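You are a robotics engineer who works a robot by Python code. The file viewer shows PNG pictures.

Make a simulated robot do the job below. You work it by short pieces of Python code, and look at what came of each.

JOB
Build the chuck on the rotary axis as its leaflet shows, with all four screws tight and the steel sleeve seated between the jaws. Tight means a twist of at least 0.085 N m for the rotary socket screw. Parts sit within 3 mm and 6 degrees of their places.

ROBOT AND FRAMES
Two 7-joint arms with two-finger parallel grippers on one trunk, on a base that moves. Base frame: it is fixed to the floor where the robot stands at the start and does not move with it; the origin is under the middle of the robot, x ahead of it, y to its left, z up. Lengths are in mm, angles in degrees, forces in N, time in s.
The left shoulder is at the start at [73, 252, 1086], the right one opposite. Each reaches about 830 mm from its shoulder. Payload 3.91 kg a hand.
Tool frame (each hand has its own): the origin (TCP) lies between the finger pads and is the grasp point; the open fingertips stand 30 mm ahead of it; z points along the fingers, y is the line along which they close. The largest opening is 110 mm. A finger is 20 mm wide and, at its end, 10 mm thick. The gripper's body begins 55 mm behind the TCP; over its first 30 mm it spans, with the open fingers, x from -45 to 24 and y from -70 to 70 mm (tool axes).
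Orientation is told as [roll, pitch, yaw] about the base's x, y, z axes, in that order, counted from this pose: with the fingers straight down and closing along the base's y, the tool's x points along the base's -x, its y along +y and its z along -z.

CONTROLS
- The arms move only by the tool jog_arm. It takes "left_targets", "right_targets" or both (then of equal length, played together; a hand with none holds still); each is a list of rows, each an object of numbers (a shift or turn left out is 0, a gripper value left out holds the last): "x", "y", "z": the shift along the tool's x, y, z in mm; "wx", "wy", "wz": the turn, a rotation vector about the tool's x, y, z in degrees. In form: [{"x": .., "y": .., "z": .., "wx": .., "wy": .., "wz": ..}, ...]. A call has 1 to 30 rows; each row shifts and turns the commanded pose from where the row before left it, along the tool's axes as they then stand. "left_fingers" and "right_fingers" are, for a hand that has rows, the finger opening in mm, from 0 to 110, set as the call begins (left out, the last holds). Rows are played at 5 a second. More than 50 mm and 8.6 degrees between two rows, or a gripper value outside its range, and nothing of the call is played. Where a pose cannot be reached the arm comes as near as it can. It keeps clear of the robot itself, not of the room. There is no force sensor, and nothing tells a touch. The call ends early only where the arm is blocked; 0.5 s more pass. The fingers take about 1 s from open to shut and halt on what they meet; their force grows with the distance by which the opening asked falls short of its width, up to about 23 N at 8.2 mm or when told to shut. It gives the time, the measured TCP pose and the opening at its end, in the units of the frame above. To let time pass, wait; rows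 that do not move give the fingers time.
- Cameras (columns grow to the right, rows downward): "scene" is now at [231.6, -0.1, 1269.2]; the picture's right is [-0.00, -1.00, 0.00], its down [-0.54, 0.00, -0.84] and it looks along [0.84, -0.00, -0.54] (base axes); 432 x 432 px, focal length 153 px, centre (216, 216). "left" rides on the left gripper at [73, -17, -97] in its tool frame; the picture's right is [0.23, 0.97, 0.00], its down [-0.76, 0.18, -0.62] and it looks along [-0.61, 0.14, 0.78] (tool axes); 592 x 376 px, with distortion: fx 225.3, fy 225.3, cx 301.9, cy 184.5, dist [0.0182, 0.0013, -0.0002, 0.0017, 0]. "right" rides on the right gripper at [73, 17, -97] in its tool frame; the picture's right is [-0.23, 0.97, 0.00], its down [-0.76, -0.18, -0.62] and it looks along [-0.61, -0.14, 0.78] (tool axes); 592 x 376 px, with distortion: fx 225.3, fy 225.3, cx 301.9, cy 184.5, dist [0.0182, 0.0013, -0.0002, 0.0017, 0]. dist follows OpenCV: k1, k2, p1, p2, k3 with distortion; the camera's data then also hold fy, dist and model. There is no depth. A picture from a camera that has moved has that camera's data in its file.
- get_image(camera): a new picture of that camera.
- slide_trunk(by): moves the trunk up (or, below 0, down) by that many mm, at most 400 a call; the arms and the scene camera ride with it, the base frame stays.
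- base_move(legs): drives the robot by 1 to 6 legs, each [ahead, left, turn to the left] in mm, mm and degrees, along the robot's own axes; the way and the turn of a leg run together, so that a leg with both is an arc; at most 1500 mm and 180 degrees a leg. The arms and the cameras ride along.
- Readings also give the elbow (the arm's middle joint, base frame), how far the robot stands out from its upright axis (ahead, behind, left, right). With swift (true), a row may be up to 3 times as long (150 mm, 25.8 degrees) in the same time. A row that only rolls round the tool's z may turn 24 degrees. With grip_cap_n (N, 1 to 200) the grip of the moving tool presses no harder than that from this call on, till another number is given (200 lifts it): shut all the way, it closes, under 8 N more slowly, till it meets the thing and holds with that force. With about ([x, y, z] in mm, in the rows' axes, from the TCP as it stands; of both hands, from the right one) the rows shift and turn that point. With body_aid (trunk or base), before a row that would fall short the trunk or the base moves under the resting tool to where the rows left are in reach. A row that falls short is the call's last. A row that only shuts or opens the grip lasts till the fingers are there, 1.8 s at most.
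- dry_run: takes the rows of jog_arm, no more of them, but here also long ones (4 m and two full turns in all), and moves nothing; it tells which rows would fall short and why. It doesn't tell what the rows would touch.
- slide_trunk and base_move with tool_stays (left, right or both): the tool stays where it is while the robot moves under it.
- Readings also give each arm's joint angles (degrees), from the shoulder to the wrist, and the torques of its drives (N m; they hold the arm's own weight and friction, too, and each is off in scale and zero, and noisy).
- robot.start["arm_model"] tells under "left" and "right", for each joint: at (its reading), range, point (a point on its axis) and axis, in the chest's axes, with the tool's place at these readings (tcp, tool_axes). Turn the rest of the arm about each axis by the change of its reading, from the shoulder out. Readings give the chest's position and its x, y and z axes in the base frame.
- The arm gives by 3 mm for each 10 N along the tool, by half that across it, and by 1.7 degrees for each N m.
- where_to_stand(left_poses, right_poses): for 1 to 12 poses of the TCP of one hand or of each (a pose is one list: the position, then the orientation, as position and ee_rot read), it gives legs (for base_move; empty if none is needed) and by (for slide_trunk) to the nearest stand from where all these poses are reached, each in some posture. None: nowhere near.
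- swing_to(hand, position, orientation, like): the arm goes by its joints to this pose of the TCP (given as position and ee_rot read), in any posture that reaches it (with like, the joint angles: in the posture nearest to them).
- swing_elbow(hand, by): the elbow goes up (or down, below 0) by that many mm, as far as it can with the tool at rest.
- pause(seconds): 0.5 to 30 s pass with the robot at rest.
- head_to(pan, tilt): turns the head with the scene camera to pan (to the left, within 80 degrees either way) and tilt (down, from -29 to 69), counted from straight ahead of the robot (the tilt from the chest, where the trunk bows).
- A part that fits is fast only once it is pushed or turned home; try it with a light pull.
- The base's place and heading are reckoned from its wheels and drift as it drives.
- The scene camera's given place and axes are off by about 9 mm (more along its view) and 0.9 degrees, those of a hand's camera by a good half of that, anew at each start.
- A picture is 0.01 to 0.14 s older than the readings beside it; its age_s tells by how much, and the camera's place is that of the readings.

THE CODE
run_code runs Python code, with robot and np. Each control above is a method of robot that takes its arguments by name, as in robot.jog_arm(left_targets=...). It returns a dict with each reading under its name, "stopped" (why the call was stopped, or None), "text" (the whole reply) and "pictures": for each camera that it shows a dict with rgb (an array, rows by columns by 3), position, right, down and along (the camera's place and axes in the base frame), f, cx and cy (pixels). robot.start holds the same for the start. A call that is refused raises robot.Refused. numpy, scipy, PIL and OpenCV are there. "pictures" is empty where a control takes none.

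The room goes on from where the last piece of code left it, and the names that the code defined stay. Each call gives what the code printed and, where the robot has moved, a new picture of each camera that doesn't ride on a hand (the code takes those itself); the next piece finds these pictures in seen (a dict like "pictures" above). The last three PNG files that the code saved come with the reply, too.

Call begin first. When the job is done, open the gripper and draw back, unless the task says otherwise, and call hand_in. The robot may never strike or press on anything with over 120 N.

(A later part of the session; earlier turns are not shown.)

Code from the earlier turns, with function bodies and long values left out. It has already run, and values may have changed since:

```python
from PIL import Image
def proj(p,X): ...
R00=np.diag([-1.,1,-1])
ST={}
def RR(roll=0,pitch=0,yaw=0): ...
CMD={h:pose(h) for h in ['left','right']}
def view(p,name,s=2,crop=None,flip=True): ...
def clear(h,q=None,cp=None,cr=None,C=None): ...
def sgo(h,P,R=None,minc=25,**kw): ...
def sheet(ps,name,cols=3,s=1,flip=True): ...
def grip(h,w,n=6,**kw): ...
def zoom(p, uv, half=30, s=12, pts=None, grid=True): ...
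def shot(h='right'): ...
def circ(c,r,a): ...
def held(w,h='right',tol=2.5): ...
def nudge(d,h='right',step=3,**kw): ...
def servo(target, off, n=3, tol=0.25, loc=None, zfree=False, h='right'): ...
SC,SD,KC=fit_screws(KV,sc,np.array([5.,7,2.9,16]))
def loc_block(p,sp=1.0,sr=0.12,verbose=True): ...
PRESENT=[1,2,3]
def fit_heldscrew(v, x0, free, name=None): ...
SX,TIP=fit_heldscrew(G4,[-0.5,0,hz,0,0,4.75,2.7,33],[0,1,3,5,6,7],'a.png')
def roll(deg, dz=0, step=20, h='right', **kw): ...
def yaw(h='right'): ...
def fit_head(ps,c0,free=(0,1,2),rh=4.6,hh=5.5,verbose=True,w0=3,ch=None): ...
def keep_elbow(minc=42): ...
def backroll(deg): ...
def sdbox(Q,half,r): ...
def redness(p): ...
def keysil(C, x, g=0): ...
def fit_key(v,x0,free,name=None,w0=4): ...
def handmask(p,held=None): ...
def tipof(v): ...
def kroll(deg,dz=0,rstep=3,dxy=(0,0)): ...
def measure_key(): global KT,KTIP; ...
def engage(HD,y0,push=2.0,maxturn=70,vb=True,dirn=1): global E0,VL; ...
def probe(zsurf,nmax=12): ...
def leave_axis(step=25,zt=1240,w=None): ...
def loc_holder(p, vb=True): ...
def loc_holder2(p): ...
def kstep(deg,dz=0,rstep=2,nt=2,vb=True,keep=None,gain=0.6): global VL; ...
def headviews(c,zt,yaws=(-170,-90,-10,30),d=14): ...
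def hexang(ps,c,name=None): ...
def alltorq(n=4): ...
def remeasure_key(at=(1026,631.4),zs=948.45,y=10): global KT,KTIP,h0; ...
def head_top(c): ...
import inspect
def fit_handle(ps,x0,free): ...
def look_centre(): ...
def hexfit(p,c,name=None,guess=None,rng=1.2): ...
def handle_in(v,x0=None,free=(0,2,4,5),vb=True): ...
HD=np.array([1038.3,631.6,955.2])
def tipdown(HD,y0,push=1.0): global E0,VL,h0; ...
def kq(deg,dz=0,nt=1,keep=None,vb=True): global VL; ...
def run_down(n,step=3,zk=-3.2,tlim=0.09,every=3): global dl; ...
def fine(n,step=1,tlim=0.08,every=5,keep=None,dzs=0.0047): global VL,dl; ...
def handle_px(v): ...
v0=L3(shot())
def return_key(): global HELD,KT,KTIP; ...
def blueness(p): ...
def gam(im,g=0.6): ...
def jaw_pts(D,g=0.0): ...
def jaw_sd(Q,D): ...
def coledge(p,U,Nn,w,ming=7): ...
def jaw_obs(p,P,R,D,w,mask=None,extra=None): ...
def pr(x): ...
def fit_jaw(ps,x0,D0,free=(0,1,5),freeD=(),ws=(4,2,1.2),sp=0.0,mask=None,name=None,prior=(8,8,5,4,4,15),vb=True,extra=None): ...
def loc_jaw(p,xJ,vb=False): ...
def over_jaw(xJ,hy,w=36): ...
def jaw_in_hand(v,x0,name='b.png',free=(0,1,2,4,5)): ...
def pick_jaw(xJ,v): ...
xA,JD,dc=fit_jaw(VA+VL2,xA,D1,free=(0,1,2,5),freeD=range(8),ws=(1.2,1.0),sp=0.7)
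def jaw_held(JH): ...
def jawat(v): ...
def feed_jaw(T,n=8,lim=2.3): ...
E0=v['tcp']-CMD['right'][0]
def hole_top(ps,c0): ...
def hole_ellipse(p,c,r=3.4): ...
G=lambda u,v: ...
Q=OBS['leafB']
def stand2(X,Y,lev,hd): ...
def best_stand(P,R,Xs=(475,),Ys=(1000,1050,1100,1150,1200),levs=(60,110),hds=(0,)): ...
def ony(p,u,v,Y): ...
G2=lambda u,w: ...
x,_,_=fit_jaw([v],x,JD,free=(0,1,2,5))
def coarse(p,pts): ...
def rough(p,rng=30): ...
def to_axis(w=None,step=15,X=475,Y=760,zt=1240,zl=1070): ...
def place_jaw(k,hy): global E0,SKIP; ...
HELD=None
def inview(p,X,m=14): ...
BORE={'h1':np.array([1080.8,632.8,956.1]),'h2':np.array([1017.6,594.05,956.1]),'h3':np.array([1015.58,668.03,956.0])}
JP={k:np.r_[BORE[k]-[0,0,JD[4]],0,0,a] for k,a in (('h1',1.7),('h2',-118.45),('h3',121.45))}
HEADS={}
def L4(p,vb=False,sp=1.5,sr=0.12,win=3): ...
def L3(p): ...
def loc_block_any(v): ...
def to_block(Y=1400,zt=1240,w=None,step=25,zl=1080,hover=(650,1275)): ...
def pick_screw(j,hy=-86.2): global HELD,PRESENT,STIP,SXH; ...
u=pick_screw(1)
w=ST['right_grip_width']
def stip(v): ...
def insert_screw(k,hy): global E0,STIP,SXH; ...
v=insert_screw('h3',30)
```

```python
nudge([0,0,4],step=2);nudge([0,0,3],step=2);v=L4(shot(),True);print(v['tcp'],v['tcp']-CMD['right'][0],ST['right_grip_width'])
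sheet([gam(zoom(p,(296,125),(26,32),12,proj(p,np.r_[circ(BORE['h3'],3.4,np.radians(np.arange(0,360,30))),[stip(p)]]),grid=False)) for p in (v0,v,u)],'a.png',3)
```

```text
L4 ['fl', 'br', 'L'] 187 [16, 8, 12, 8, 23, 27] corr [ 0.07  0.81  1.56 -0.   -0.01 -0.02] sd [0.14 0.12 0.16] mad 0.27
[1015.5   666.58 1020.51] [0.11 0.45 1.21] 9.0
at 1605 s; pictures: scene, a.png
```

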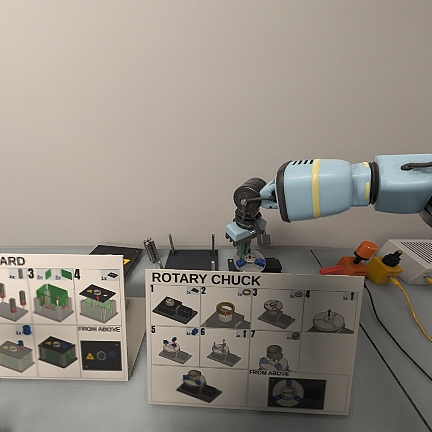

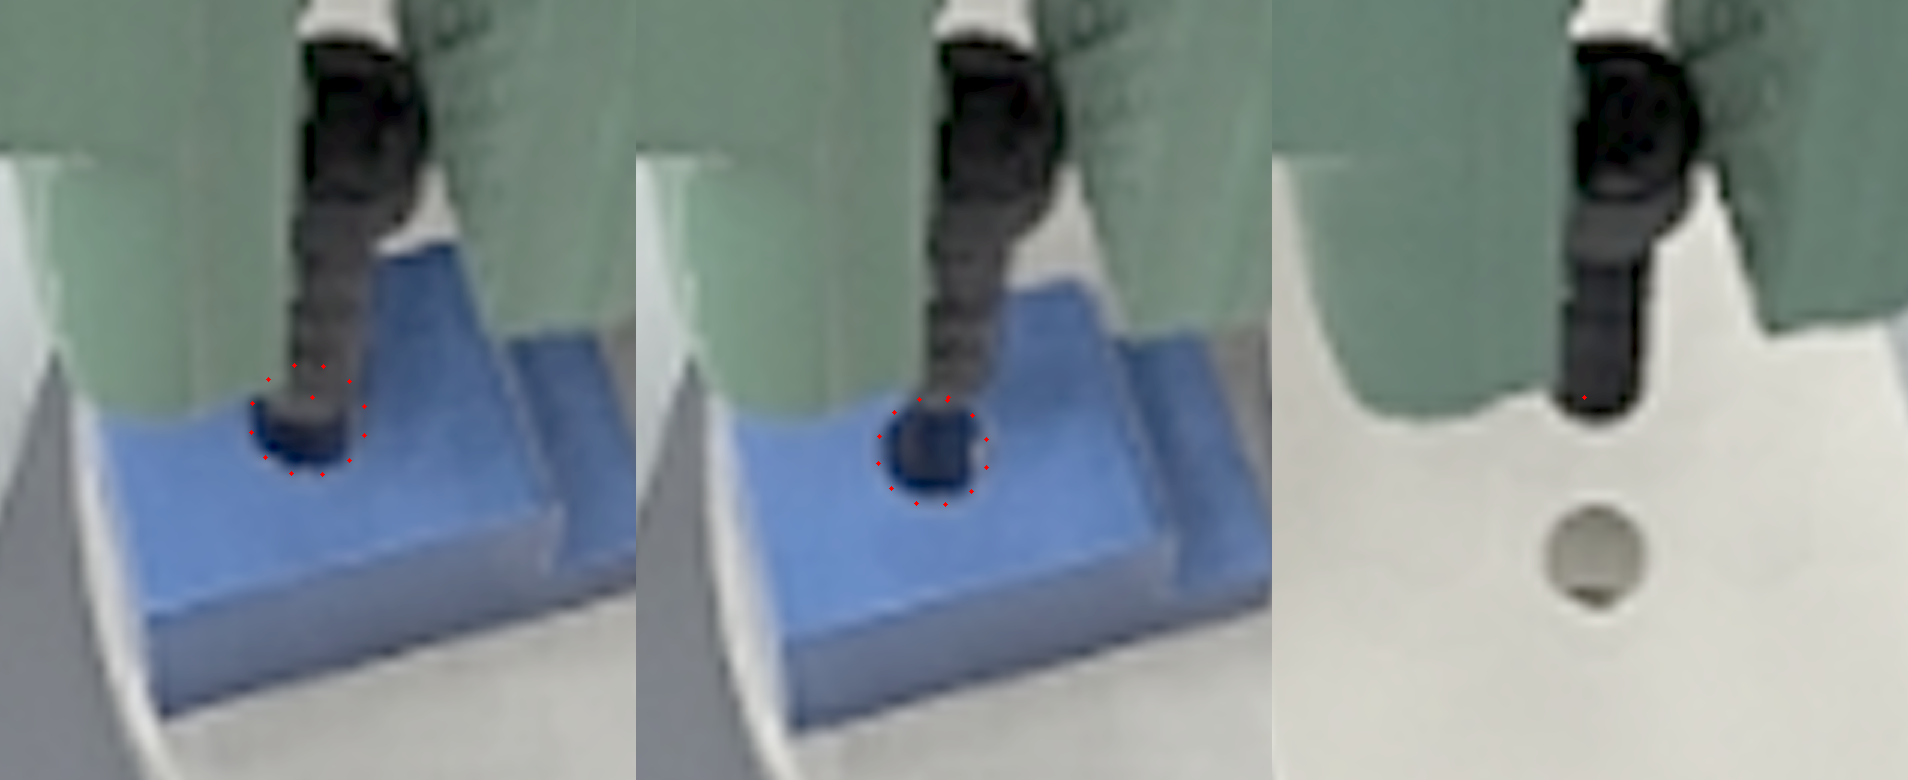

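```python
SX[7]=33.9;x0=SX.copy();x0[:3]=[0.58,0.05,-22.9];x0[3:5]=0
SXH,STIP=fit_heldscrew(u,x0,[0,1,3,4])
def insert_screw(k,hy=None):
    global E0
    B=BORE[k]
    if hy is not None:
        R=RR(0,0,hy);sgo('right',B+[0,0,25]-R@R00@STIP,R,quiet=True,step=10,minc=4);keep_elbow();v=servo(B+[0,0,8],STIP,2,loc=L3)
    v=L3(shot());nudge(B+[0,0,3]-stip(v));v=servo(B+[0,0,3],STIP,7,loc=L3,tol=0.25,zfree=True);E0=v['tcp']-CMD['right'][0]
    return feed_screw(k,v)
def feed_screw(k,v,steps=[1,1,1,1,1,1,2,3,3,3,2,1,1,1,1,1,1,1,1]):
    B=BORE[k]
    for dz in steps:
        e=B-stip(v);nudge([*np.clip(0.5*e[:2],-0.3,0.3),-dz],step=1.5);v=L3(shot());lag=v['tcp']-CMD['right'][0]-E0
        print('tip',stip(v)-B,'lag',lag,'fingertips %.1f'%(v['tcp'][2]-30-B[2]),ST['right_grip_width'])
        if lag[2]>2.0 or v['tcp'][2]-30-B[2]<2.3: break
    return v
v=insert_screw('h3');Image.fromarray(gam(zoom(v,(296,125),(36,36),12,grid=False))[::-1,::-1]).save('a.png')
```

```text
screw [  0.46   0.02 -22.9   -0.92  -2.02   4.44   2.92  33.9 ] tip [  1.66  -0.53 -56.77] n 25 mad px 0.11
   point [1015.83  668.6   959.21] error [-0.25 -0.57 -0.21]
   point [1015.64  667.63  959.22] error [-0.06  0.4  -0.22]
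   point [1015.69  667.62  959.24] error [-0.11  0.41 -0.24]
   point [1015.74  668.48  959.34] error [-0.16 -0.45 -0.34]
   point [1014.77  667.7   959.2 ] error [ 0.81  0.33 -0.2 ]
   point [1016.49  668.34  959.38] error [-0.91 -0.31 -0.38]
   point [1015.37  668.6   959.27] error [ 0.21 -0.57 -0.27]
tip [-0.16 -0.49  2.48] lag [-0.07 -0.79  0.21] fingertips 29.3 9.0
tip [-0.22  0.44  0.85] lag [-0.2  -0.09 -0.42] fingertips 27.6 9.0
tip [-0.15 -0.34  0.77] lag [-0.22 -0.66  0.51] fingertips 27.5 9.0
tip [-0.14 -0.44 -0.12] lag [-0.28 -0.89  0.61] fingertips 26.7 9.0
tip [-0.1   0.27 -1.39] lag [-0.29 -0.48  0.35] fingertips 25.4 9.0
tip [ 0.05  0.14 -2.45] lag [-0.23 -0.48  0.28] fingertips 24.3 9.0
tip [ 0.12  0.18 -4.81] lag [-0.07 -0.37 -0.07] fingertips 22.0 9.0
tip [-0.07  0.13 -7.85] lag [-0.23 -0.32 -0.11] fingertips 18.9 9.0
tip [  0.75  -0.79 -10.13] lag [ 0.51 -1.2   0.61] fingertips 16.6 9.0
tip [  0.8    0.29 -13.51] lag [ 0.89 -0.43  0.22] fingertips 13.3 9.0
tip [  0.05   0.21 -15.26] lag [ 0.42 -0.3   0.47] fingertips 11.5 9.0
tip [ -0.01   0.18 -16.19] lag [ 0.42 -0.23  0.54] fingertips 10.6 9.0
tip [  0.07   0.21 -17.37] lag [ 0.53 -0.15  0.37] fingertips 9.4 9.0
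tip [ -0.3    0.05 -19.09] lag [ 0.2  -0.14 -0.35] fingertips 7.7 9.0
tip [ -0.24   0.03 -20.1 ] lag [ 0.09 -0.16 -0.37] fingertips 6.7 9.0
tip [ -0.24   0.06 -20.13] lag [-0.04 -0.12  0.61] fingertips 6.6 9.0
tip [ -0.27  -0.01 -21.19] lag [-0.16 -0.17  0.54] fingertips 5.6 9.0
tip [  0.7   -0.79 -23.02] lag [ 0.59 -0.87 -0.28] fingertips 3.8 8.6
tip [  0.72  -0.77 -22.98] lag [ 0.86 -1.12  0.75] fingertips 3.8 8.6
at 1620 s; pictures: scene, a.png
```

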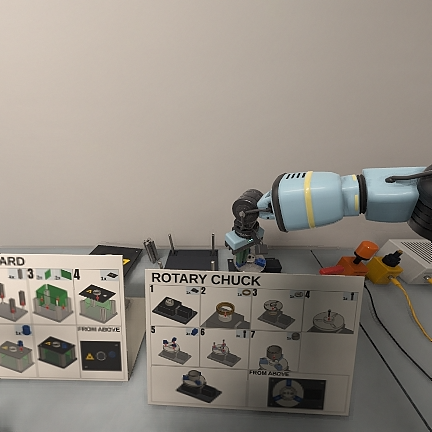

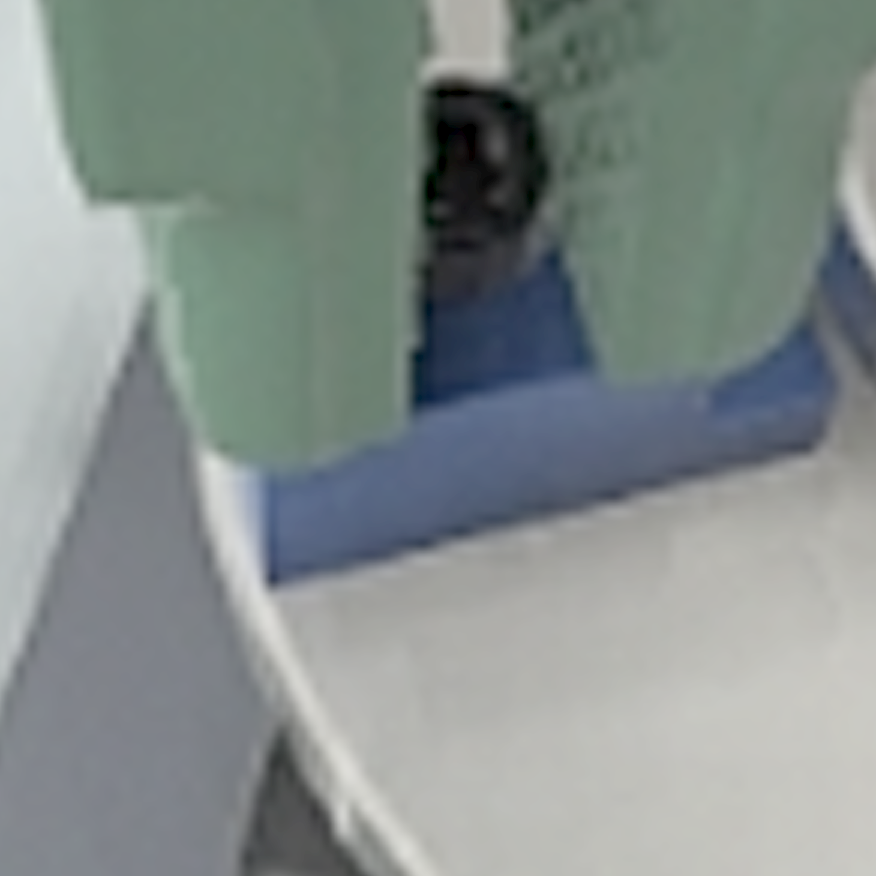

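```python
def head_z(k,v,z0,free=(2,)):
    return fit_head([v] if isinstance(v,dict) else v,np.r_[BORE[k][:2],z0],free=free,rh=4.6,hh=5.3,verbose=False,w0=3)
def stroke(k,y0,turn,seg=60,push=1.2,vb=True):
    global E0
    B=BORE[k];zt=HEADS[k];depth=min(4.6,zt-B[2]-2.0-turn/360*1.7)
    if abs(yaw()-y0)>0.5 or CMD['right'][0][2]>zt+36:
        d=(y0-yaw())%360
        if abs(d-360)>0.5 and d>0.5: backroll(d)
    tgt=np.r_[B[:2],zt+30-depth];v=L3(shot());nudge(tgt-v['tcp'])
    for i in range(5):
        v=L3(shot());e=tgt-v['tcp']
        if (np.linalg.norm(e[:2])<0.3 and abs(e[2])<0.6) or i==4: break
        nudge(e*[0.8,0.8,0.6])
    w=grip('right',0,6);v=L3(shot());z0=v['tcp'][2];E0=v['tcp']-CMD['right'][0]
    if not 8<w<10: raise RuntimeError('grip %s'%w)
    nudge([0,0,-push],step=1);n=int(round(turn/seg));out=[]
    for i in range(n):
        roll(turn/n,dz=-1.7*turn/n/360);t=ST['right_joint torques'][6];v=L3(shot());e=B-v['tcp']
        out.append('%.2f(%.1f,%.1f|t%.2f)'%(v['tcp'][2]-z0,-e[0],-e[1],t))
        if v['tcp'][2]-30-B[2]<1.2 or t>0.0: out.append('STOP');break
        if i<n-1: nudge([*np.clip(0.4*e[:2],-0.4,0.4),0])
        if clear('right')[0][0]<2 or [c for c in clear('right') if c[1].startswith('fore') and c[0]<22]: out.append('CLEAR');break
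    dz=v['tcp'][2]-z0;nudge([0,0,push],step=1);grip('right',17,4);nudge([0,0,3],step=2);keep_elbow()
    v=L3(shot());zf=head_z(k,v,zt+dz)[2];HEADS[k]=zt+dz
    print('depth %.1f'%depth,' '.join(out),'| head top %.2f (seen %.2f)'%(HEADS[k],zf),'yaw %.0f'%yaw(),clear('right')[0]);return v
nudge([0,0,-1],step=1);v=L3(shot());print(stip(v)-BORE['h3'],v['tcp']-CMD['right'][0]-E0)
HEADS['h3']=v['tcp'][2]+SXH[2];nudge([0,0,1.5]);print(grip('right',17));HELD=None;nudge([0,0,4],step=2);v=L3(shot());print(HEADS,head_z('h3',v,HEADS['h3']))
v=stroke('h3',30,300);view(v,'a.png',3)
```

```text
[  0.73  -0.77 -23.03] [ 0.85 -1.12  1.7 ]
16.6
{'h3': np.float64(966.842701729967)} [1015.58  668.03  965.69    4.6     5.3 ]
depth 4.6 -0.73(0.7,-0.8|t-0.10) -0.70(0.2,-1.5|t-0.08) -2.27(-0.2,-0.4|t-0.10) -2.08(-0.1,-0.4|t-0.05) -1.25(-0.2,0.4|t-0.13) | head top 965.60 (seen 965.82) yaw 90 (67, 'fore', 'leafA')
at 1641 s; pictures: scene, a.png
```

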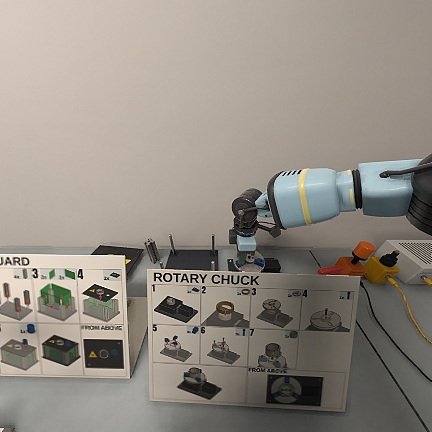

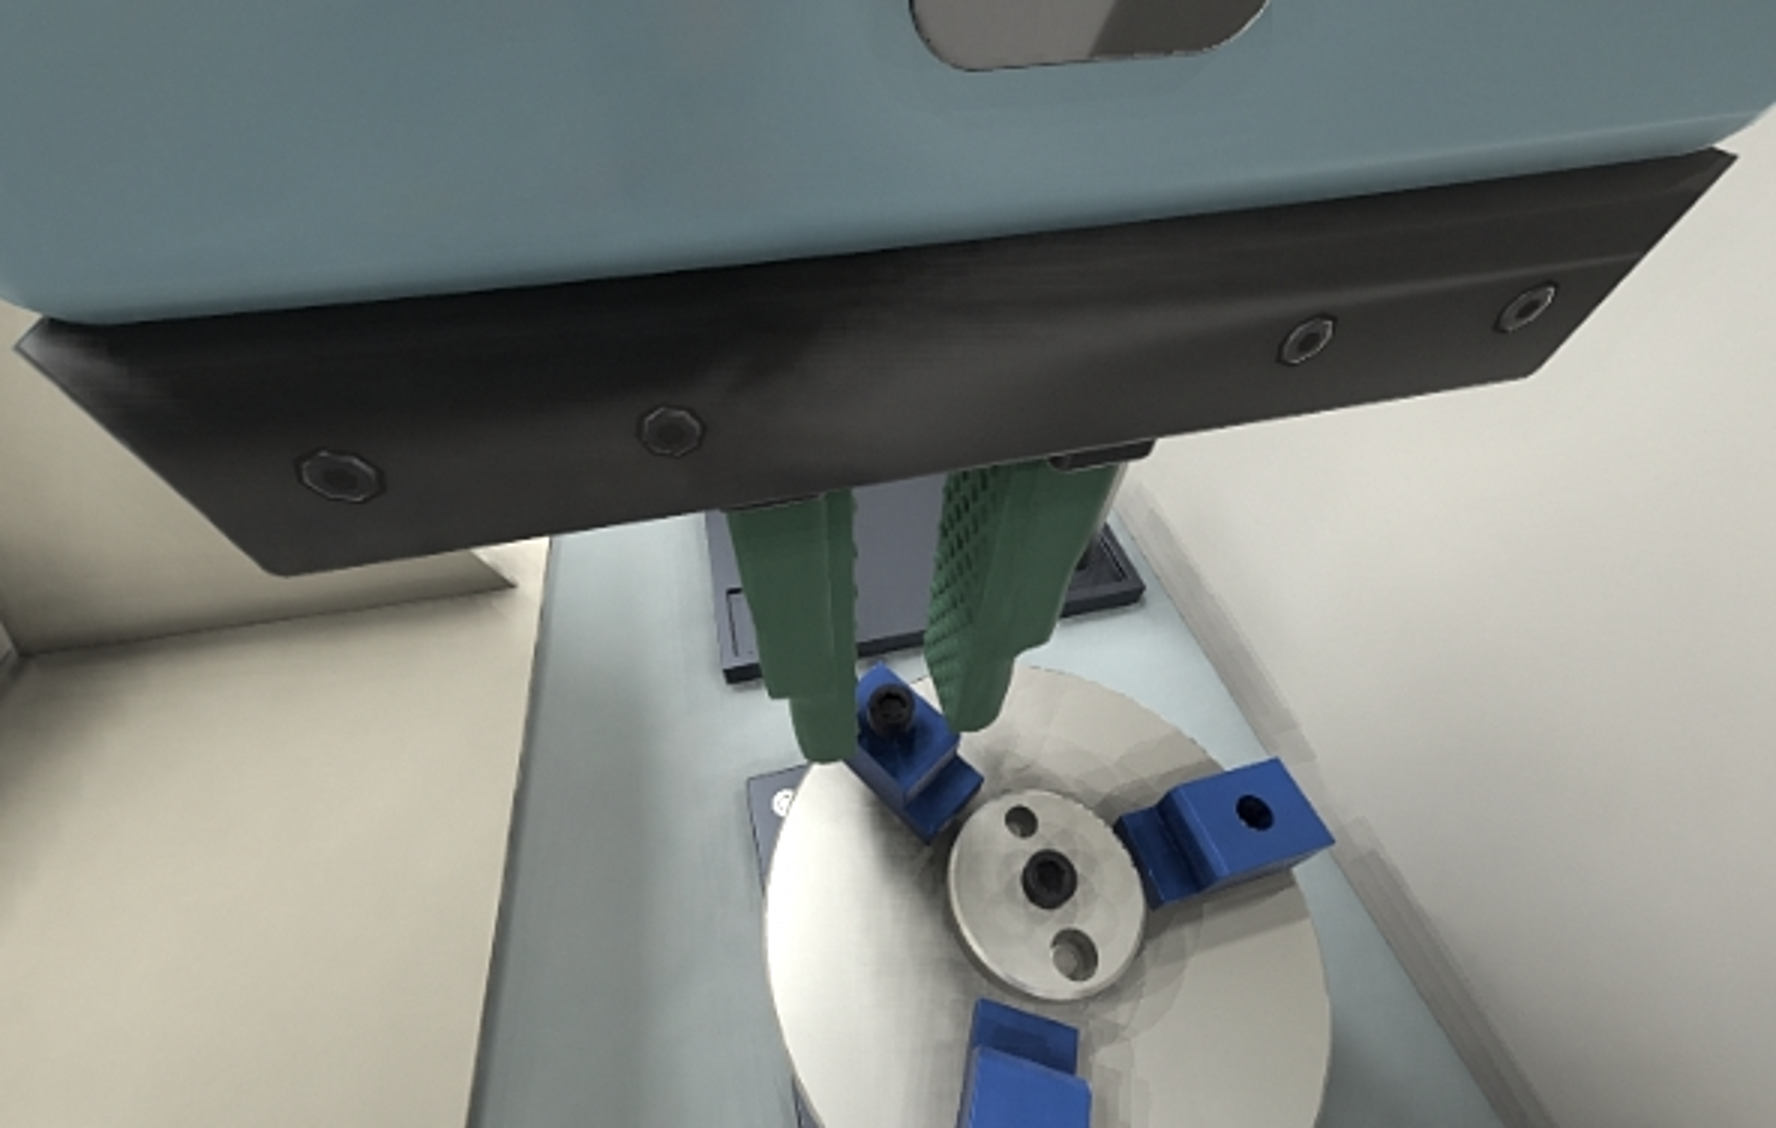

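```python
v=stroke('h3',30,300);v=stroke('h3',30,300)
def heads_seen(k,yaws=(-250,-160,-70,20)):
    Q=[]
    for y in yaws:
        d=((y-yaw()+0.01)%360)
        if Q or d>1:
            if CMD['right'][0][2]<1008: nudge([0,0,1012-CMD['right'][0][2]],step=6)
            if d>1: backroll(d)
        Q.append(L3(shot()))
    x=fit_head(Q,np.r_[BORE[k][:2],HEADS[k]],rh=4.6,hh=5.3);return x,Q
x,Q=heads_seen('h3');sheet([gam(zoom(p,proj(p,x[:3])[0],24,9,grid=False)) for p in Q],'a.png',4)
```

```text
STOPPED stopped in row 3 (right hand): the arm was blocked; the commanded pose is now the measured one
time_s: 1649.3
left_position: [1233.6, 664.8, 1195.5]
left_ee_rot: [-0.3, -14.5, -30.8]
left_grip_width: 109.9
left_joint angles: [88.9, 112.8, -33.8, 132.1, -64.6, 97.1, -152.6]
left_joint torques: [2.0, 4.37, 2.68, -1.56, -0.38, 0.13, 0.12]
left_elbow: [1028.4, 922.0, 1259.1]
right_position: [1200.6, 63.7, 985.3]
right_ee_rot: [0.1, 0.0, -0.8]
right_grip_width: 17.7
right_joint angles: [139.5, 6.8, -139.9, 84.2, -47.9, 54.5, -159.9]
right_joint torques: [16.26, 1.43, 4.05, -2.82, 0.06, -0.02, 
Traceback (most recent call last):
  File "code196", line 1, in <module>
    v=stroke('h3',30,300);v=stroke('h3',30,300)
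  File "code195", line 9, in stroke
    tgt=np.r_[B[:2],zt+30-depth];v=L3(shot());nudge(tgt-v['tcp'])
                                              ~~~~~^^^^^^^^^^^^^^
  File "code44", line 2, in nudge
    def nudge(d,h='right',step=3,**kw): return move(h,CMD[h][0]+np.array(d,float),step=step,quiet=True,**kw)
                                               ~~~~^^^^^^^^^^^^^^^^^^^^^^^^^^^^^^^^^^^^^^^^^^^^^^^^^^^^^^^^^
  File "code8", line 13, in move
    print(r['text'][:500]); sync(h); raise RuntimeError('move fell short')
                                     ^^^^^^^^^^^^^^^^^^^^^^^^^^^^^^^^^^^^^
RuntimeError: move fell short
at 1649 s; pictures: scene
```

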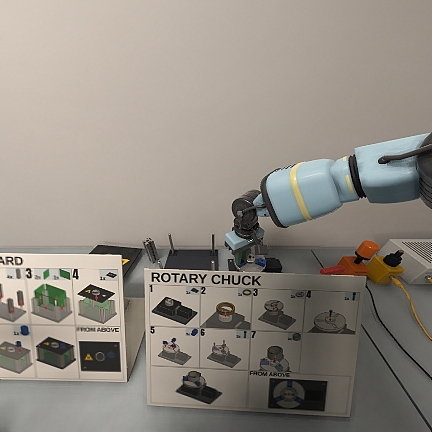

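```python
p0=shot();q0=L4(p0,True);print(p0['tcp'],q0['tcp'],CMD['right'][0])
nudge([0,0,10],step=2);p=shot();q=L4(p,True);print(p['tcp'],q['tcp'],CMD['right'][0],HEADS,head_z('h3',q,HEADS['h3']))
print(fit_jaw([q],JP['h3'],JD,free=(0,1,5))[0]-JP['h3']);sheet([q0,q],'a.png',2,s=1.6)
```

```text
L4 ['fl', 'br', 'L'] 135 [24, 6, 9, 7, 19, 35] corr [-0.57  0.14  1.31  0.    0.04 -0.05] sd [0.12 0.1  0.14] mad 0.26
[1015.29  667.86  985.83] [1014.72  668.    987.13] [1015.09  667.23  985.3 ]
L4 ['fl', 'br', 'L'] 144 [21, 9, 9, 7, 18, 30] corr [-0.14 -1.29  1.33  0.    0.01 -0.11] sd [0.13 0.11 0.15] mad 0.3
[1015.96  669.03  994.22] [1015.81  667.74  995.55] [1015.09  667.23  995.3 ] {'h3': np.float64(965.5965332005994)} [1015.58  668.03  965.06    4.6     5.3 ]
jaw [1015.34  667.71  937.47    0.      0.    120.6 ]  n [44] mad px 0.25 sd [0.08 0.06 0.35]
[-0.24 -0.32  0.    0.    0.   -0.85]
at 1651 s; pictures: scene, a.png
```

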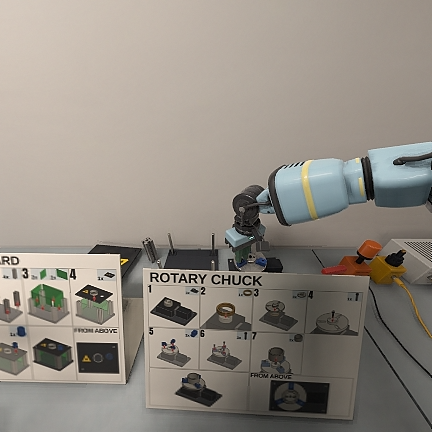

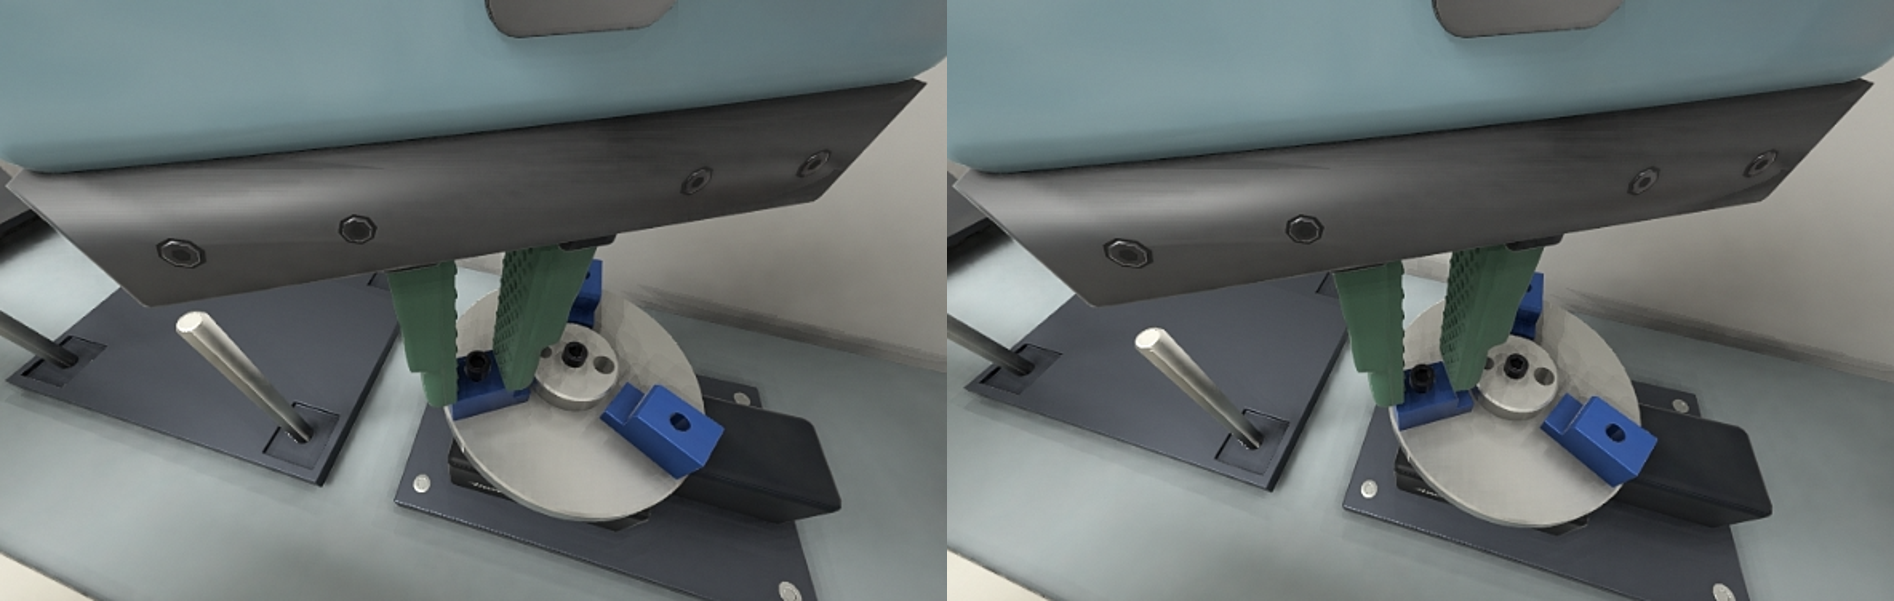

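```python
def approach(tgt,off=np.zeros(3),tol=0.3,n=12,dmax=2.0,vb=True,loc=None):
    log=[]
    for i in range(n):
        p=shot();v=(loc or L3)(p);e=tgt-(v['tcp']+v['T']@R00@off);log.append('%.1f/%.1f'%(-e[2],v['tcp'][2]-p['tcp'][2]))
        if (np.linalg.norm(e[:2])<tol and abs(e[2])<0.6) or i==n-1: break
        if (v['tcp'][2]-CMD['right'][0][2])>4.5: print('lagging');break
        d=e*[0.8,0.8,0.7];d[2]=max(d[2],-max(dmax,-e[2]-6));nudge(d,step=2)
    if vb: print('  approach',' '.join(log),'err',e)
    return v
def stroke(k,y0,turn,seg=60,push=1.2,vb=True):
    global E0
    B=BORE[k];zt=HEADS[k];depth=min(4.6,zt-B[2]-2.6-turn/360*1.7);d=(y0-yaw())%360
    if 0.5<d<359.5: nudge([0,0,4],step=2);backroll(d)
    v=approach(np.r_[B[:2],zt+30-depth],vb=vb)
    w=grip('right',0,6);v=L3(shot());z0=v['tcp'][2];E0=v['tcp']-CMD['right'][0]
    if not 8<w<10: raise RuntimeError('grip %s'%w)
    nudge([0,0,-push],step=1);n=int(round(turn/seg));out=[];done=0
    for i in range(n):
        roll(turn/n,dz=-1.7*turn/n/360);done+=turn/n;t=ST['right_joint torques'][6];v=L3(shot());e=B-v['tcp']
        out.append('%.2f(%.1f,%.1f|t%.2f)'%(v['tcp'][2]-z0,-e[0],-e[1],t))
        if v['tcp'][2]-30-B[2]<1.6 or t>0.0: out.append('STOP');break
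        if i<n-1: nudge([*np.clip(0.4*e[:2],-0.4,0.4),0])
        if [c for c in clear('right') if c[1].startswith('fore') and c[2]!='wall' and c[0]<22]: out.append('CLEAR');break
    nudge([0,0,push],step=1);grip('right',17,4);nudge([0,0,3],step=2)
    HEADS[k]=zt-done/360*1.7;v=L3(shot());zf=head_z(k,v,HEADS[k])[2]
    print('depth %.1f'%depth,' '.join(out),'| head top %.2f (seen %.2f)'%(HEADS[k],zf),'yaw %.0f'%yaw(),clear('right')[0]);return v
HEADS['h3']=965.4
v=stroke('h3',30,300);v=stroke('h3',30,300)
```

```text
approach 4.8/1.3 2.9/1.3 1.4/1.4 0.4/1.0 -0.9/0.6 0.4/0.4 0.5/1.4 -0.6/0.5 0.4/0.8 0.5/0.9 -0.6/1.1 0.4/1.1 err [-0.37 -0.78 -0.44]
depth 4.6 -0.29(1.1,-0.1|t-0.10) -0.94(0.7,-1.3|t-0.10) -2.39(0.1,-0.3|t-0.08) -2.16(0.1,-0.3|t-0.10) -3.10(0.4,-0.2|t-0.05) | head top 963.98 (seen 964.64) yaw 90 (64, 'fore', 'leafA')
  approach 6.7/1.0 5.3/1.7 2.6/1.6 1.5/1.3 0.2/1.2 0.1/1.6 0.1/1.6 0.2/1.6 0.2/1.4 err [ 0.09 -0.25 -0.17]
depth 4.0 -0.27(1.0,-0.1|t-0.04) -1.42(0.8,-0.9|t-0.10) -1.76(0.1,-0.5|t-0.09) -1.70(0.0,-0.2|t-0.06) -2.98(0.6,0.4|t-0.07) STOP | head top 962.57 (seen 962.35) yaw 90 (65, 'fore', 'leafA')
at 1703 s; pictures: scene
```

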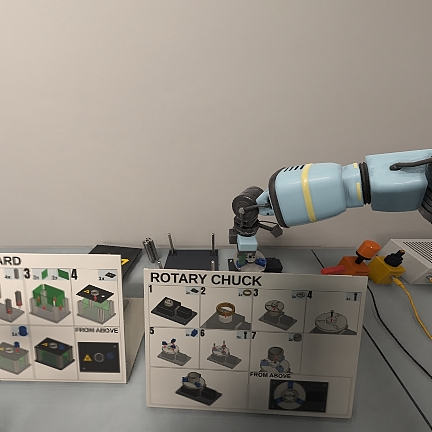

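```python
def heads_seen(k,n=3,stepd=100):
    if CMD['right'][0][2]<1008: nudge([0,0,1012-CMD['right'][0][2]],step=6)
    Q=[L3(shot())]
    for i in range(n): backroll(stepd);Q.append(L3(shot()))
    x=fit_head(Q,np.r_[BORE[k][:2],HEADS[k]],rh=4.6,hh=5.3);return x,Q
x,Q=heads_seen('h3');sheet([gam(zoom(p,proj(p,x[:3])[0],24,9,grid=False)) for p in Q],'a.png',4)
print(fit_head(Q,HD,rh=4.6,hh=5.3),yaw())
```

```text
head [1015.99  667.68  963.45    4.6     5.3 ] n 93 mad 0.24
head [1038.18  631.33  954.22    4.6     5.3 ] n 81 mad 0.18
[1038.18  631.33  954.22    4.6     5.3 ] 30.00003731068452
at 1712 s; pictures: scene, a.png
```

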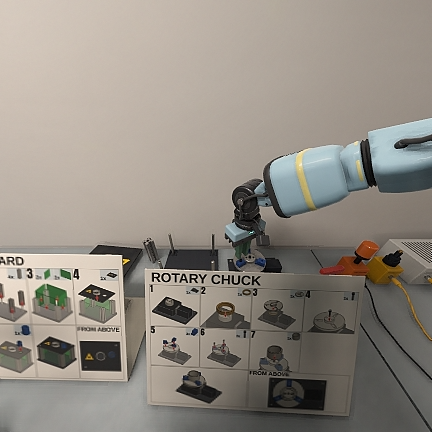

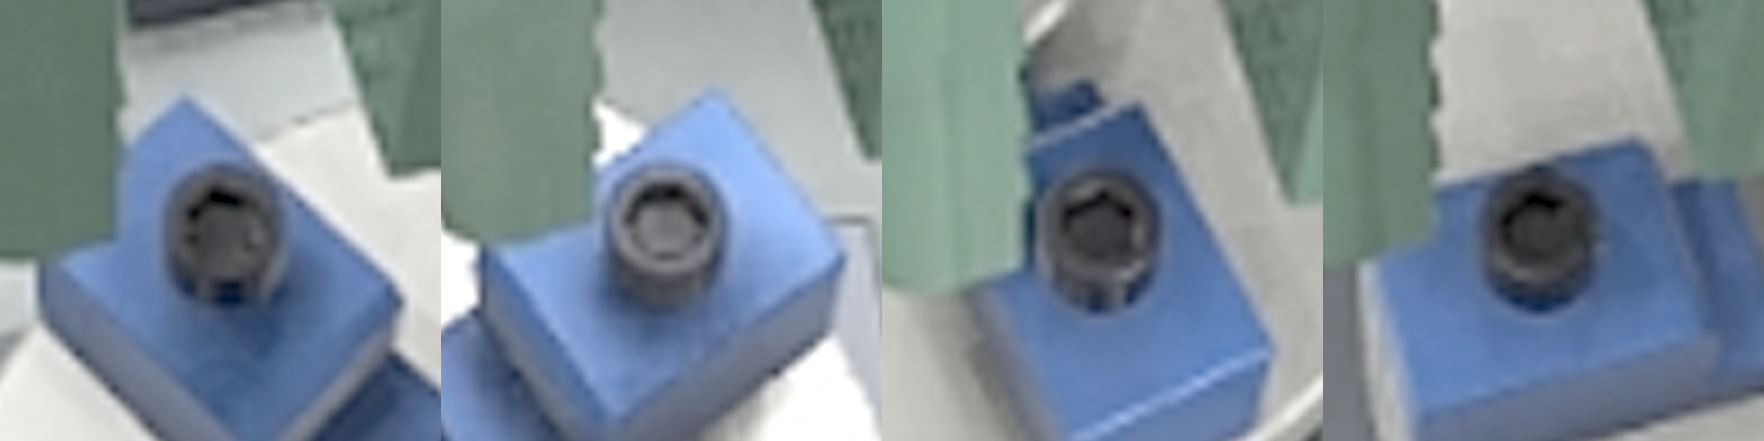

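```python
HEADS['h3']=963.3;HXY={'h3':x[:2].copy()}
q=to_block(Y=1380,zt=1240,hover=(650,1265));u=pick_screw(2);view(u,'a.png',2)
```

```text
base [ 270.14 1382.24] 0.09
coarse (np.float32(154.81348), np.float64(0.0), np.float64(1.5))
block [2, 3] [0, 1] corr [-0.82 -0.89  0.46  0.03  0.02 -0.33] mad 0.48 tcp [ 648.83 1265.4  1078.27]
block [2, 3] [0, 1] corr [ 0.04 -0.05  0.17  0.02  0.02 -0.11] mad 0.47 tcp [ 648.87 1265.35 1078.45]
anchored by [-0.79  0.56  0.  ] 0
   point [ 647.09 1259.63  978.67] error [  0.38   0.11 -31.6 ]
   point [ 647.64 1260.23  946.89] error [-0.16 -0.5   0.19]
   point [ 647.47 1259.57  927.56] error [0.01 0.16 0.01]
[(20, 'body', 'keyL'), (35, 'body', 'keyL')]
grip 8.9
screw [  0.09   0.03 -22.49  -1.26  -1.69   4.44   2.92  33.9 ] tip [  1.09  -0.72 -56.36] n 22 mad px 0.06
at 1740 s; pictures: scene, b.png, a.png
```

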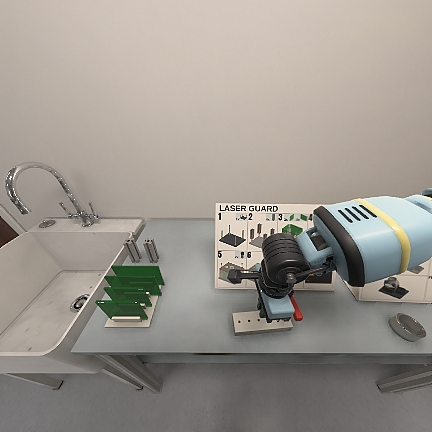

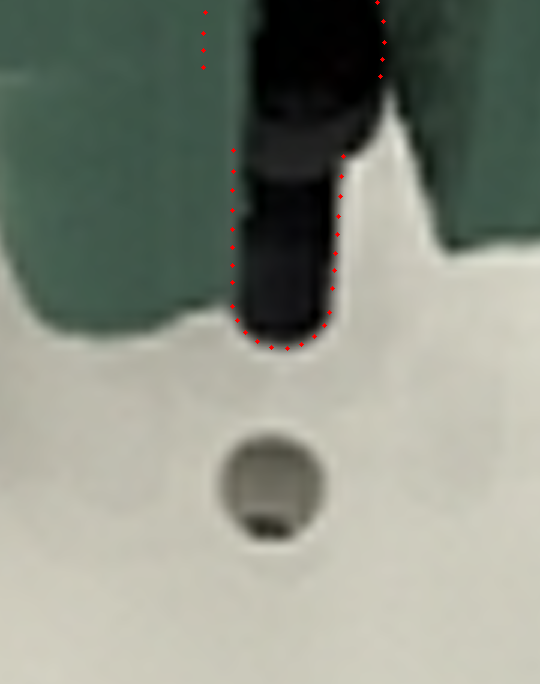

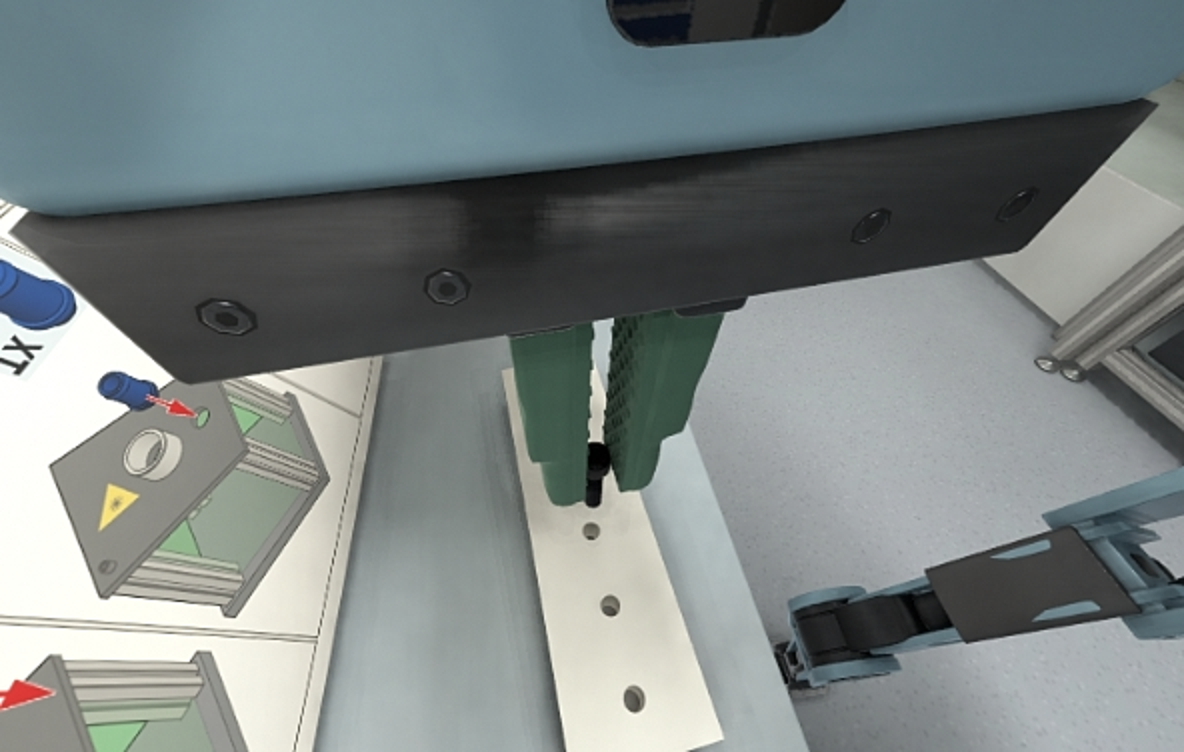

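```python
w=ST['right_grip_width'];v=to_axis(w=w,zt=1250,zl=1075);u2=shot();print(fit_heldscrew(u2,SXH,[0,1,3,4])[1])
v=insert_screw('h2',30);sheet([gam(zoom(p,(296,125),(26,32),12,grid=False)) for p in (u,u2,v)],'a.png',3)
```

```text
base [466.38 745.79] -0.21
rough (np.float32(171.69226), np.float64(1.5), np.float64(1.5))
locate ['fl', 'fr', 'br', 'S'] edges [25, 5, 11, 26, 27] corr [-0.49  0.04  0.81  0.05 -0.08  0.11] sd [0.3  0.26 0.21] maxres 0.06 tcp [1030.23  592.33 1073.71] tcp-cmd [ 2.23  2.33 -1.29]
locate ['fl', 'fr', 'br', 'S'] edges [25, 5, 11, 26, 27] corr [-0.01 -0.01  0.    0.   -0.    0.  ] sd [0.28 0.25 0.2 ] maxres 0.06 tcp [1030.21  592.33 1073.72] tcp-cmd [ 2.21  2.33 -1.28]
anchored by [0.99 1.53 0.  ] 0.11
  elbow [ 787.85  442.29 1377.4 ] q [146.5, 11.9, -143.3, 78.6, -40.0, 64.0, -143.9] [(76, 'cam', 'leafA'), (82, 'wrist', 'wall'), (86, 'body', 'wall')]
screw [  0.12   0.07 -22.49  -1.28  -1.49   4.44   2.92  33.9 ] tip [  1.    -0.69 -56.37] n 20 mad px 0.07
[  1.    -0.69 -56.37]
   point [1019.7   594.22  981.58] error [ -2.1   -0.17 -17.48]
   point [1016.5   594.36  963.53] error [ 1.1  -0.31  0.57]
   point [1018.26  594.13  959.68] error [-0.66 -0.08 -0.58]
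   point [1017.01  594.36  959.01] error [ 0.59 -0.31  0.09]
   point [1017.84  593.26  959.3 ] error [-0.24  0.79 -0.2 ]
   point [1017.74  593.64  959.28] error [-0.14  0.41 -0.18]
   point [1016.72  594.73  959.19] error [ 0.88 -0.68 -0.09]
   point [1017.45  593.97  960.15] error [ 0.15  0.08 -1.05]
tip [ 0.93 -0.02  2.82] lag [ 1.05  0.06 -0.23] fingertips 29.2 8.9
tip [-0.18  0.17  1.77] lag [ 0.19  0.25 -0.28] fingertips 28.1 8.9
tip [-0.19  0.05  0.6 ] lag [ 0.1   0.18 -0.45] fingertips 27.0 8.9
tip [-0.16 -0.04 -0.46] lag [ 0.04  0.13 -0.51] fingertips 25.9 8.9
tip [-0.17  0.91 -1.5 ] lag [-0.06  1.05 -0.54] fingertips 24.9 8.9
tip [ 0.05  0.02 -2.67] lag [ 0.11  0.48 -0.72] fingertips 23.7 8.9
tip [ 0.01 -0.02 -5.41] lag [ 0.14  0.47 -1.46] fingertips 21.0 8.9
tip [ 1.08 -0.19 -7.6 ] lag [ 1.17  0.29 -0.65] fingertips 18.8 8.9
tip [  0.46   0.93 -11.22] lag [ 0.9   1.31 -1.26] fingertips 15.2 8.9
tip [  0.39   0.76 -13.21] lag [ 1.06  1.45 -0.25] fingertips 13.2 8.9
tip [ -0.22  -0.24 -15.1 ] lag [ 0.67  0.89 -0.15] fingertips 11.3 8.9
tip [ -0.21  -0.28 -16.48] lag [ 0.58  0.76 -0.52] fingertips 9.9 8.9
tip [  0.17   0.47 -17.48] lag [ 0.83  1.4  -0.52] fingertips 8.9 8.9
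tip [  0.23   0.5  -18.53] lag [ 1.04  1.63 -0.58] fingertips 7.8 8.9
tip [ -0.51  -0.44 -19.66] lag [ 0.31  0.94 -0.71] fingertips 6.7 8.9
tip [ -0.31  -0.03 -20.68] lag [ 0.37  1.22 -0.73] fingertips 5.7 8.9
tip [ -0.29   0.12 -20.75] lag [0.23 1.41 0.21] fingertips 5.6 8.9
tip [ -0.17   0.24 -21.87] lag [0.24 1.52 0.09] fingertips 4.5 8.9
tip [ -0.11  -0.99 -23.67] lag [-0.03  0.2  -0.72] fingertips 2.7 8.6
at 1776 s; pictures: scene, a.png
```

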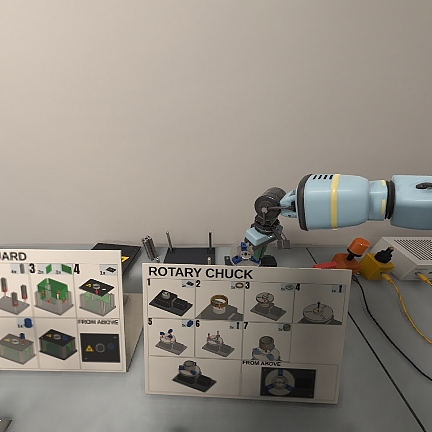

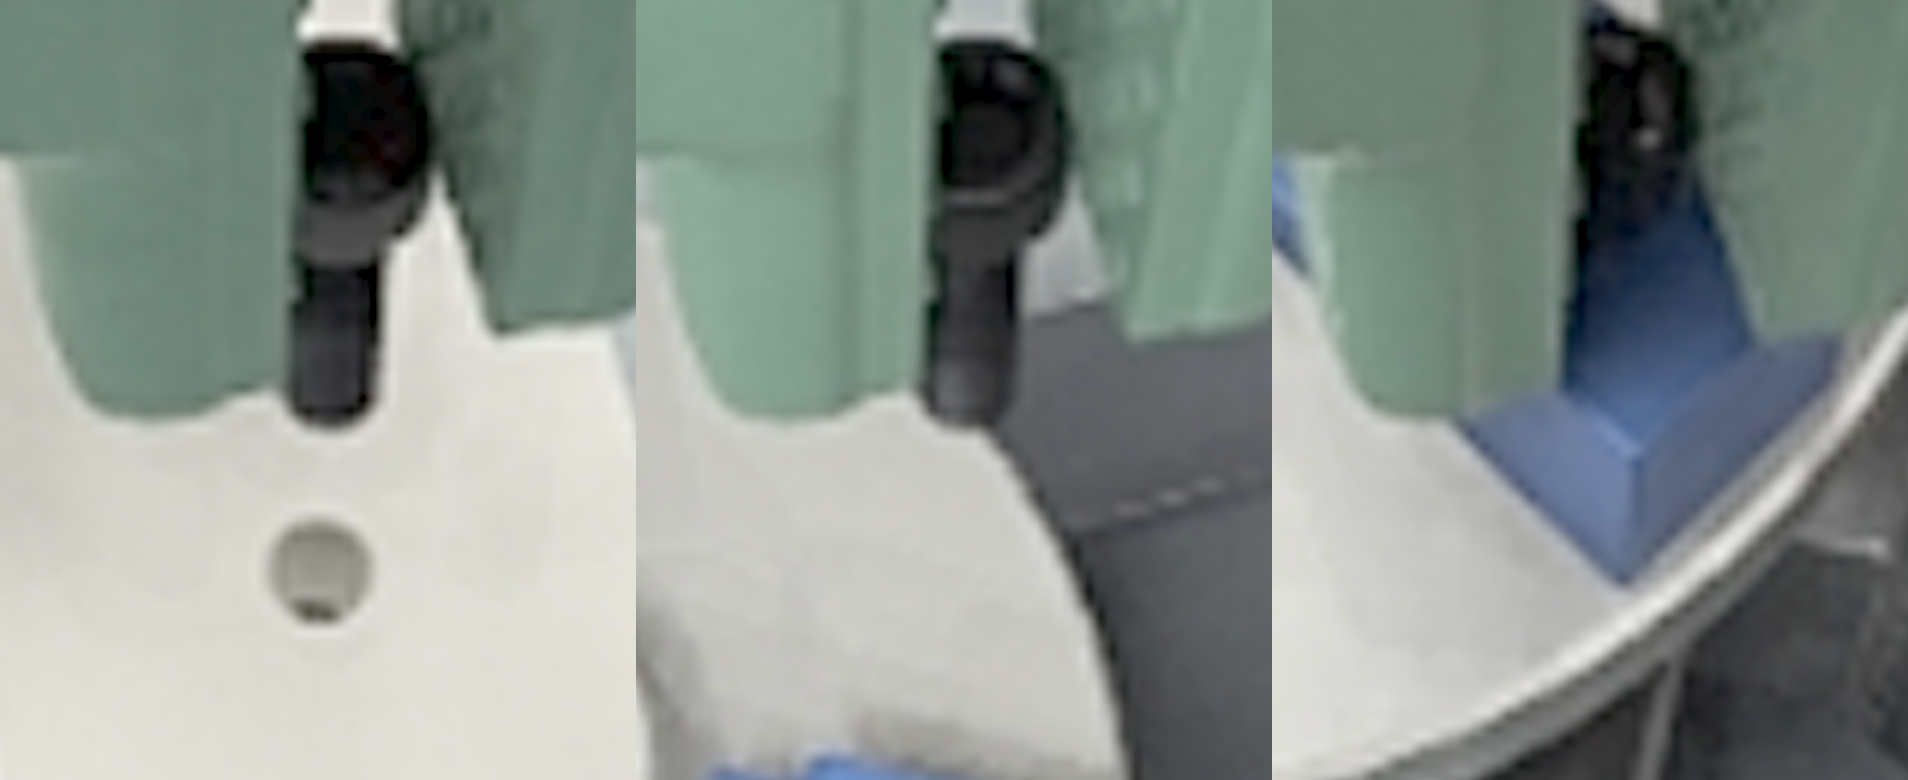

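```python
print(grip('right',17));HELD=None;nudge([0,0,5],step=2);HEADS['h2']=966.6;v=L3(shot());print(head_z('h2',v,966.6))
for i in range(3): v=stroke('h2',30,300)
x,Q=heads_seen('h2');HEADS['h2']=x[2];HXY['h2']=x[:2].copy();sheet([gam(zoom(p,proj(p,x[:3])[0],24,9,grid=False)) for p in Q],'a.png',4)
```

```text
16.7
[1017.6   594.05  966.1     4.6     5.3 ]
  approach 2.6/0.8 1.0/1.7 1.2/0.7 -0.1/0.6 -0.7/1.3 -0.5/1.4 -0.7/0.5 -0.5/1.4 -0.5/1.5 0.3/0.6 0.5/1.0 0.7/0.3 err [-0.34  0.39 -0.67]
Traceback (most recent call last):
  File "code202", line 2, in <module>
    for i in range(3): v=stroke('h2',30,300)
                         ~~~~~~^^^^^^^^^^^^^
  File "code198", line 16, in stroke
    if not 8<w<10: raise RuntimeError('grip %s'%w)
                   ^^^^^^^^^^^^^^^^^^^^^^^^^^^^^^^
RuntimeError: grip 8.0
at 1786 s; pictures: scene
```

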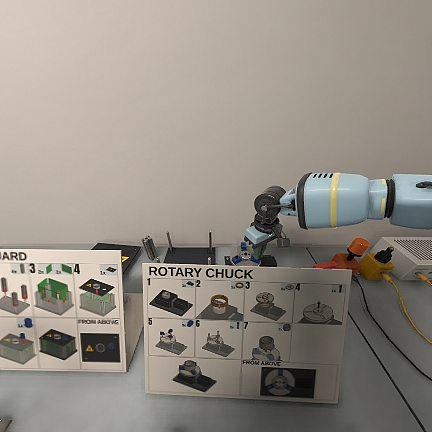

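```python
src=inspect.getsource(stroke).replace('min(4.6,','min(6.0,').replace('8<w<10','7.3<w<10');exec(src)
grip('right',17);nudge([0,0,2],step=2)
for i in range(3): v=stroke('h2',30,300)
x,Q=heads_seen('h2');HEADS['h2']=x[2];HXY['h2']=x[:2].copy();sheet([gam(zoom(p,proj(p,x[:3])[0],24,9,grid=False)) for p in Q],'a.png',4)
```

```text
approach 4.6/0.1 1.9/0.6 0.9/0.5 0.8/1.3 -0.4/0.8 -0.4/0.8 0.8/0.9 -0.3/1.4 -0.3/1.4 -0.3/1.2 -0.2/0.6 -0.3/0.7 err [-0.3  -0.18  0.26]
depth 6.0 -0.29(0.3,-0.1|t-0.07) 0.12(0.6,0.0|t-0.07) 0.15(0.1,-0.6|t-0.12) -0.33(-0.1,0.1|t-0.11) -1.47(0.7,1.0|t-0.08) | head top 965.18 (seen 964.03) yaw 90 (59, 'fore', 'leafA')
  approach 7.9/1.4 5.8/1.1 3.2/1.0 1.1/1.5 1.0/1.5 0.1/0.7 -0.0/0.7 0.1/0.9 -0.0/0.8 -0.0/0.8 0.0/0.8 -0.1/1.7 err [ 0.89 -0.45  0.08]
depth 5.1 -0.41(0.2,0.0|t-0.10) 0.19(0.9,0.1|t-0.08) -0.15(0.4,-0.6|t-0.09) -0.47(-0.3,0.1|t-0.08) -1.78(0.4,0.9|t-0.08) | head top 963.77 (seen 962.92) yaw 90 (57, 'fore', 'leafA')
  approach 7.9/1.0 5.8/0.6 2.8/1.3 1.3/0.8 -1.4/-0.4 1.3/1.1 0.6/1.7 -0.0/1.4 0.1/1.7 -0.2/1.1 0.2/1.1 0.5/4.8 err [-0.28  0.09 -0.49]
depth 3.7 -0.58(0.3,0.0|t-0.09) -1.15(0.5,0.0|t-0.07) -1.71(0.4,-0.2|t-0.08) -2.20(-0.2,0.5|t-0.09) STOP | head top 962.63 (seen 964.73) yaw 150 (55, 'fore', 'leafA')
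4.4, -1.6, 1015.4]
right_ee_rot: [0.1, 0.0, 16.8]
right_grip_width: 16.5
right_joint angles: [114.2, 28.1, -96.3, 83.8, -85.4, 86.4, -172.4]
right_joint torques: [17.7, -0.71, 7.52, -0.01, 0.01, -0.12, -0.08]
right_elbow: [870.8, -101.9, 1223.7]
right hand out of reach, approached as far as the arm can: row 4 (row 4: joint 7 at its end (1 is at the shoulder); short by 0.0 mm and 20.0 degrees)
right joints allow a turn about the tool's z of: [360.0, 0.0]
trunk travel left (down, up): [-457.0, 58.0]
robot x, y, heading: [768.1, 408.8, -30.7]
stands out: [607.0, 280.0, 641.0, 453.0]
chest position: [788.3, 394.3, 1207.2]
chest axes: [[0.8087, -0.4844, -0.3337], [0.5137, 0.8579, -0.0003], [0.2864, -0.1712, 0.9427]]
head pan, tilt: [-0.1, 35.1]
Traceback (most recent call last):
  File "code203", line 4, in <module>
    x,Q=heads_seen('h2');HEADS['h2']=x[2];HXY['h2']=x[:2].copy();sheet([gam(zoom(p,proj(p,x[:3])[0],24,9,grid=False)) for p in Q],'a.png',4)
        ~~~~~~~~~~^^^^^^
  File "code199", line 4, in heads_seen
    for i in range(n): backroll(stepd);Q.append(L3(shot()))
                       ~~~~~~~~^^^^^^^
  File "code74", line 11, in backroll
    for i in range(n): roll(-deg/n,step=24);keep_elbow()
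                       ~~~~^^^^^^^^^^^^^^^^
  File "code71", line 10, in roll
    if r['stopped'] or 'out of reach' in r['text']: print(r['text'][300:]);raise RuntimeError('roll fell short')
                                                                           ^^^^^^^^^^^^^^^^^^^^^^^^^^^^^^^^^^^^^
RuntimeError: roll fell short
at 1874 s; pictures: scene
```

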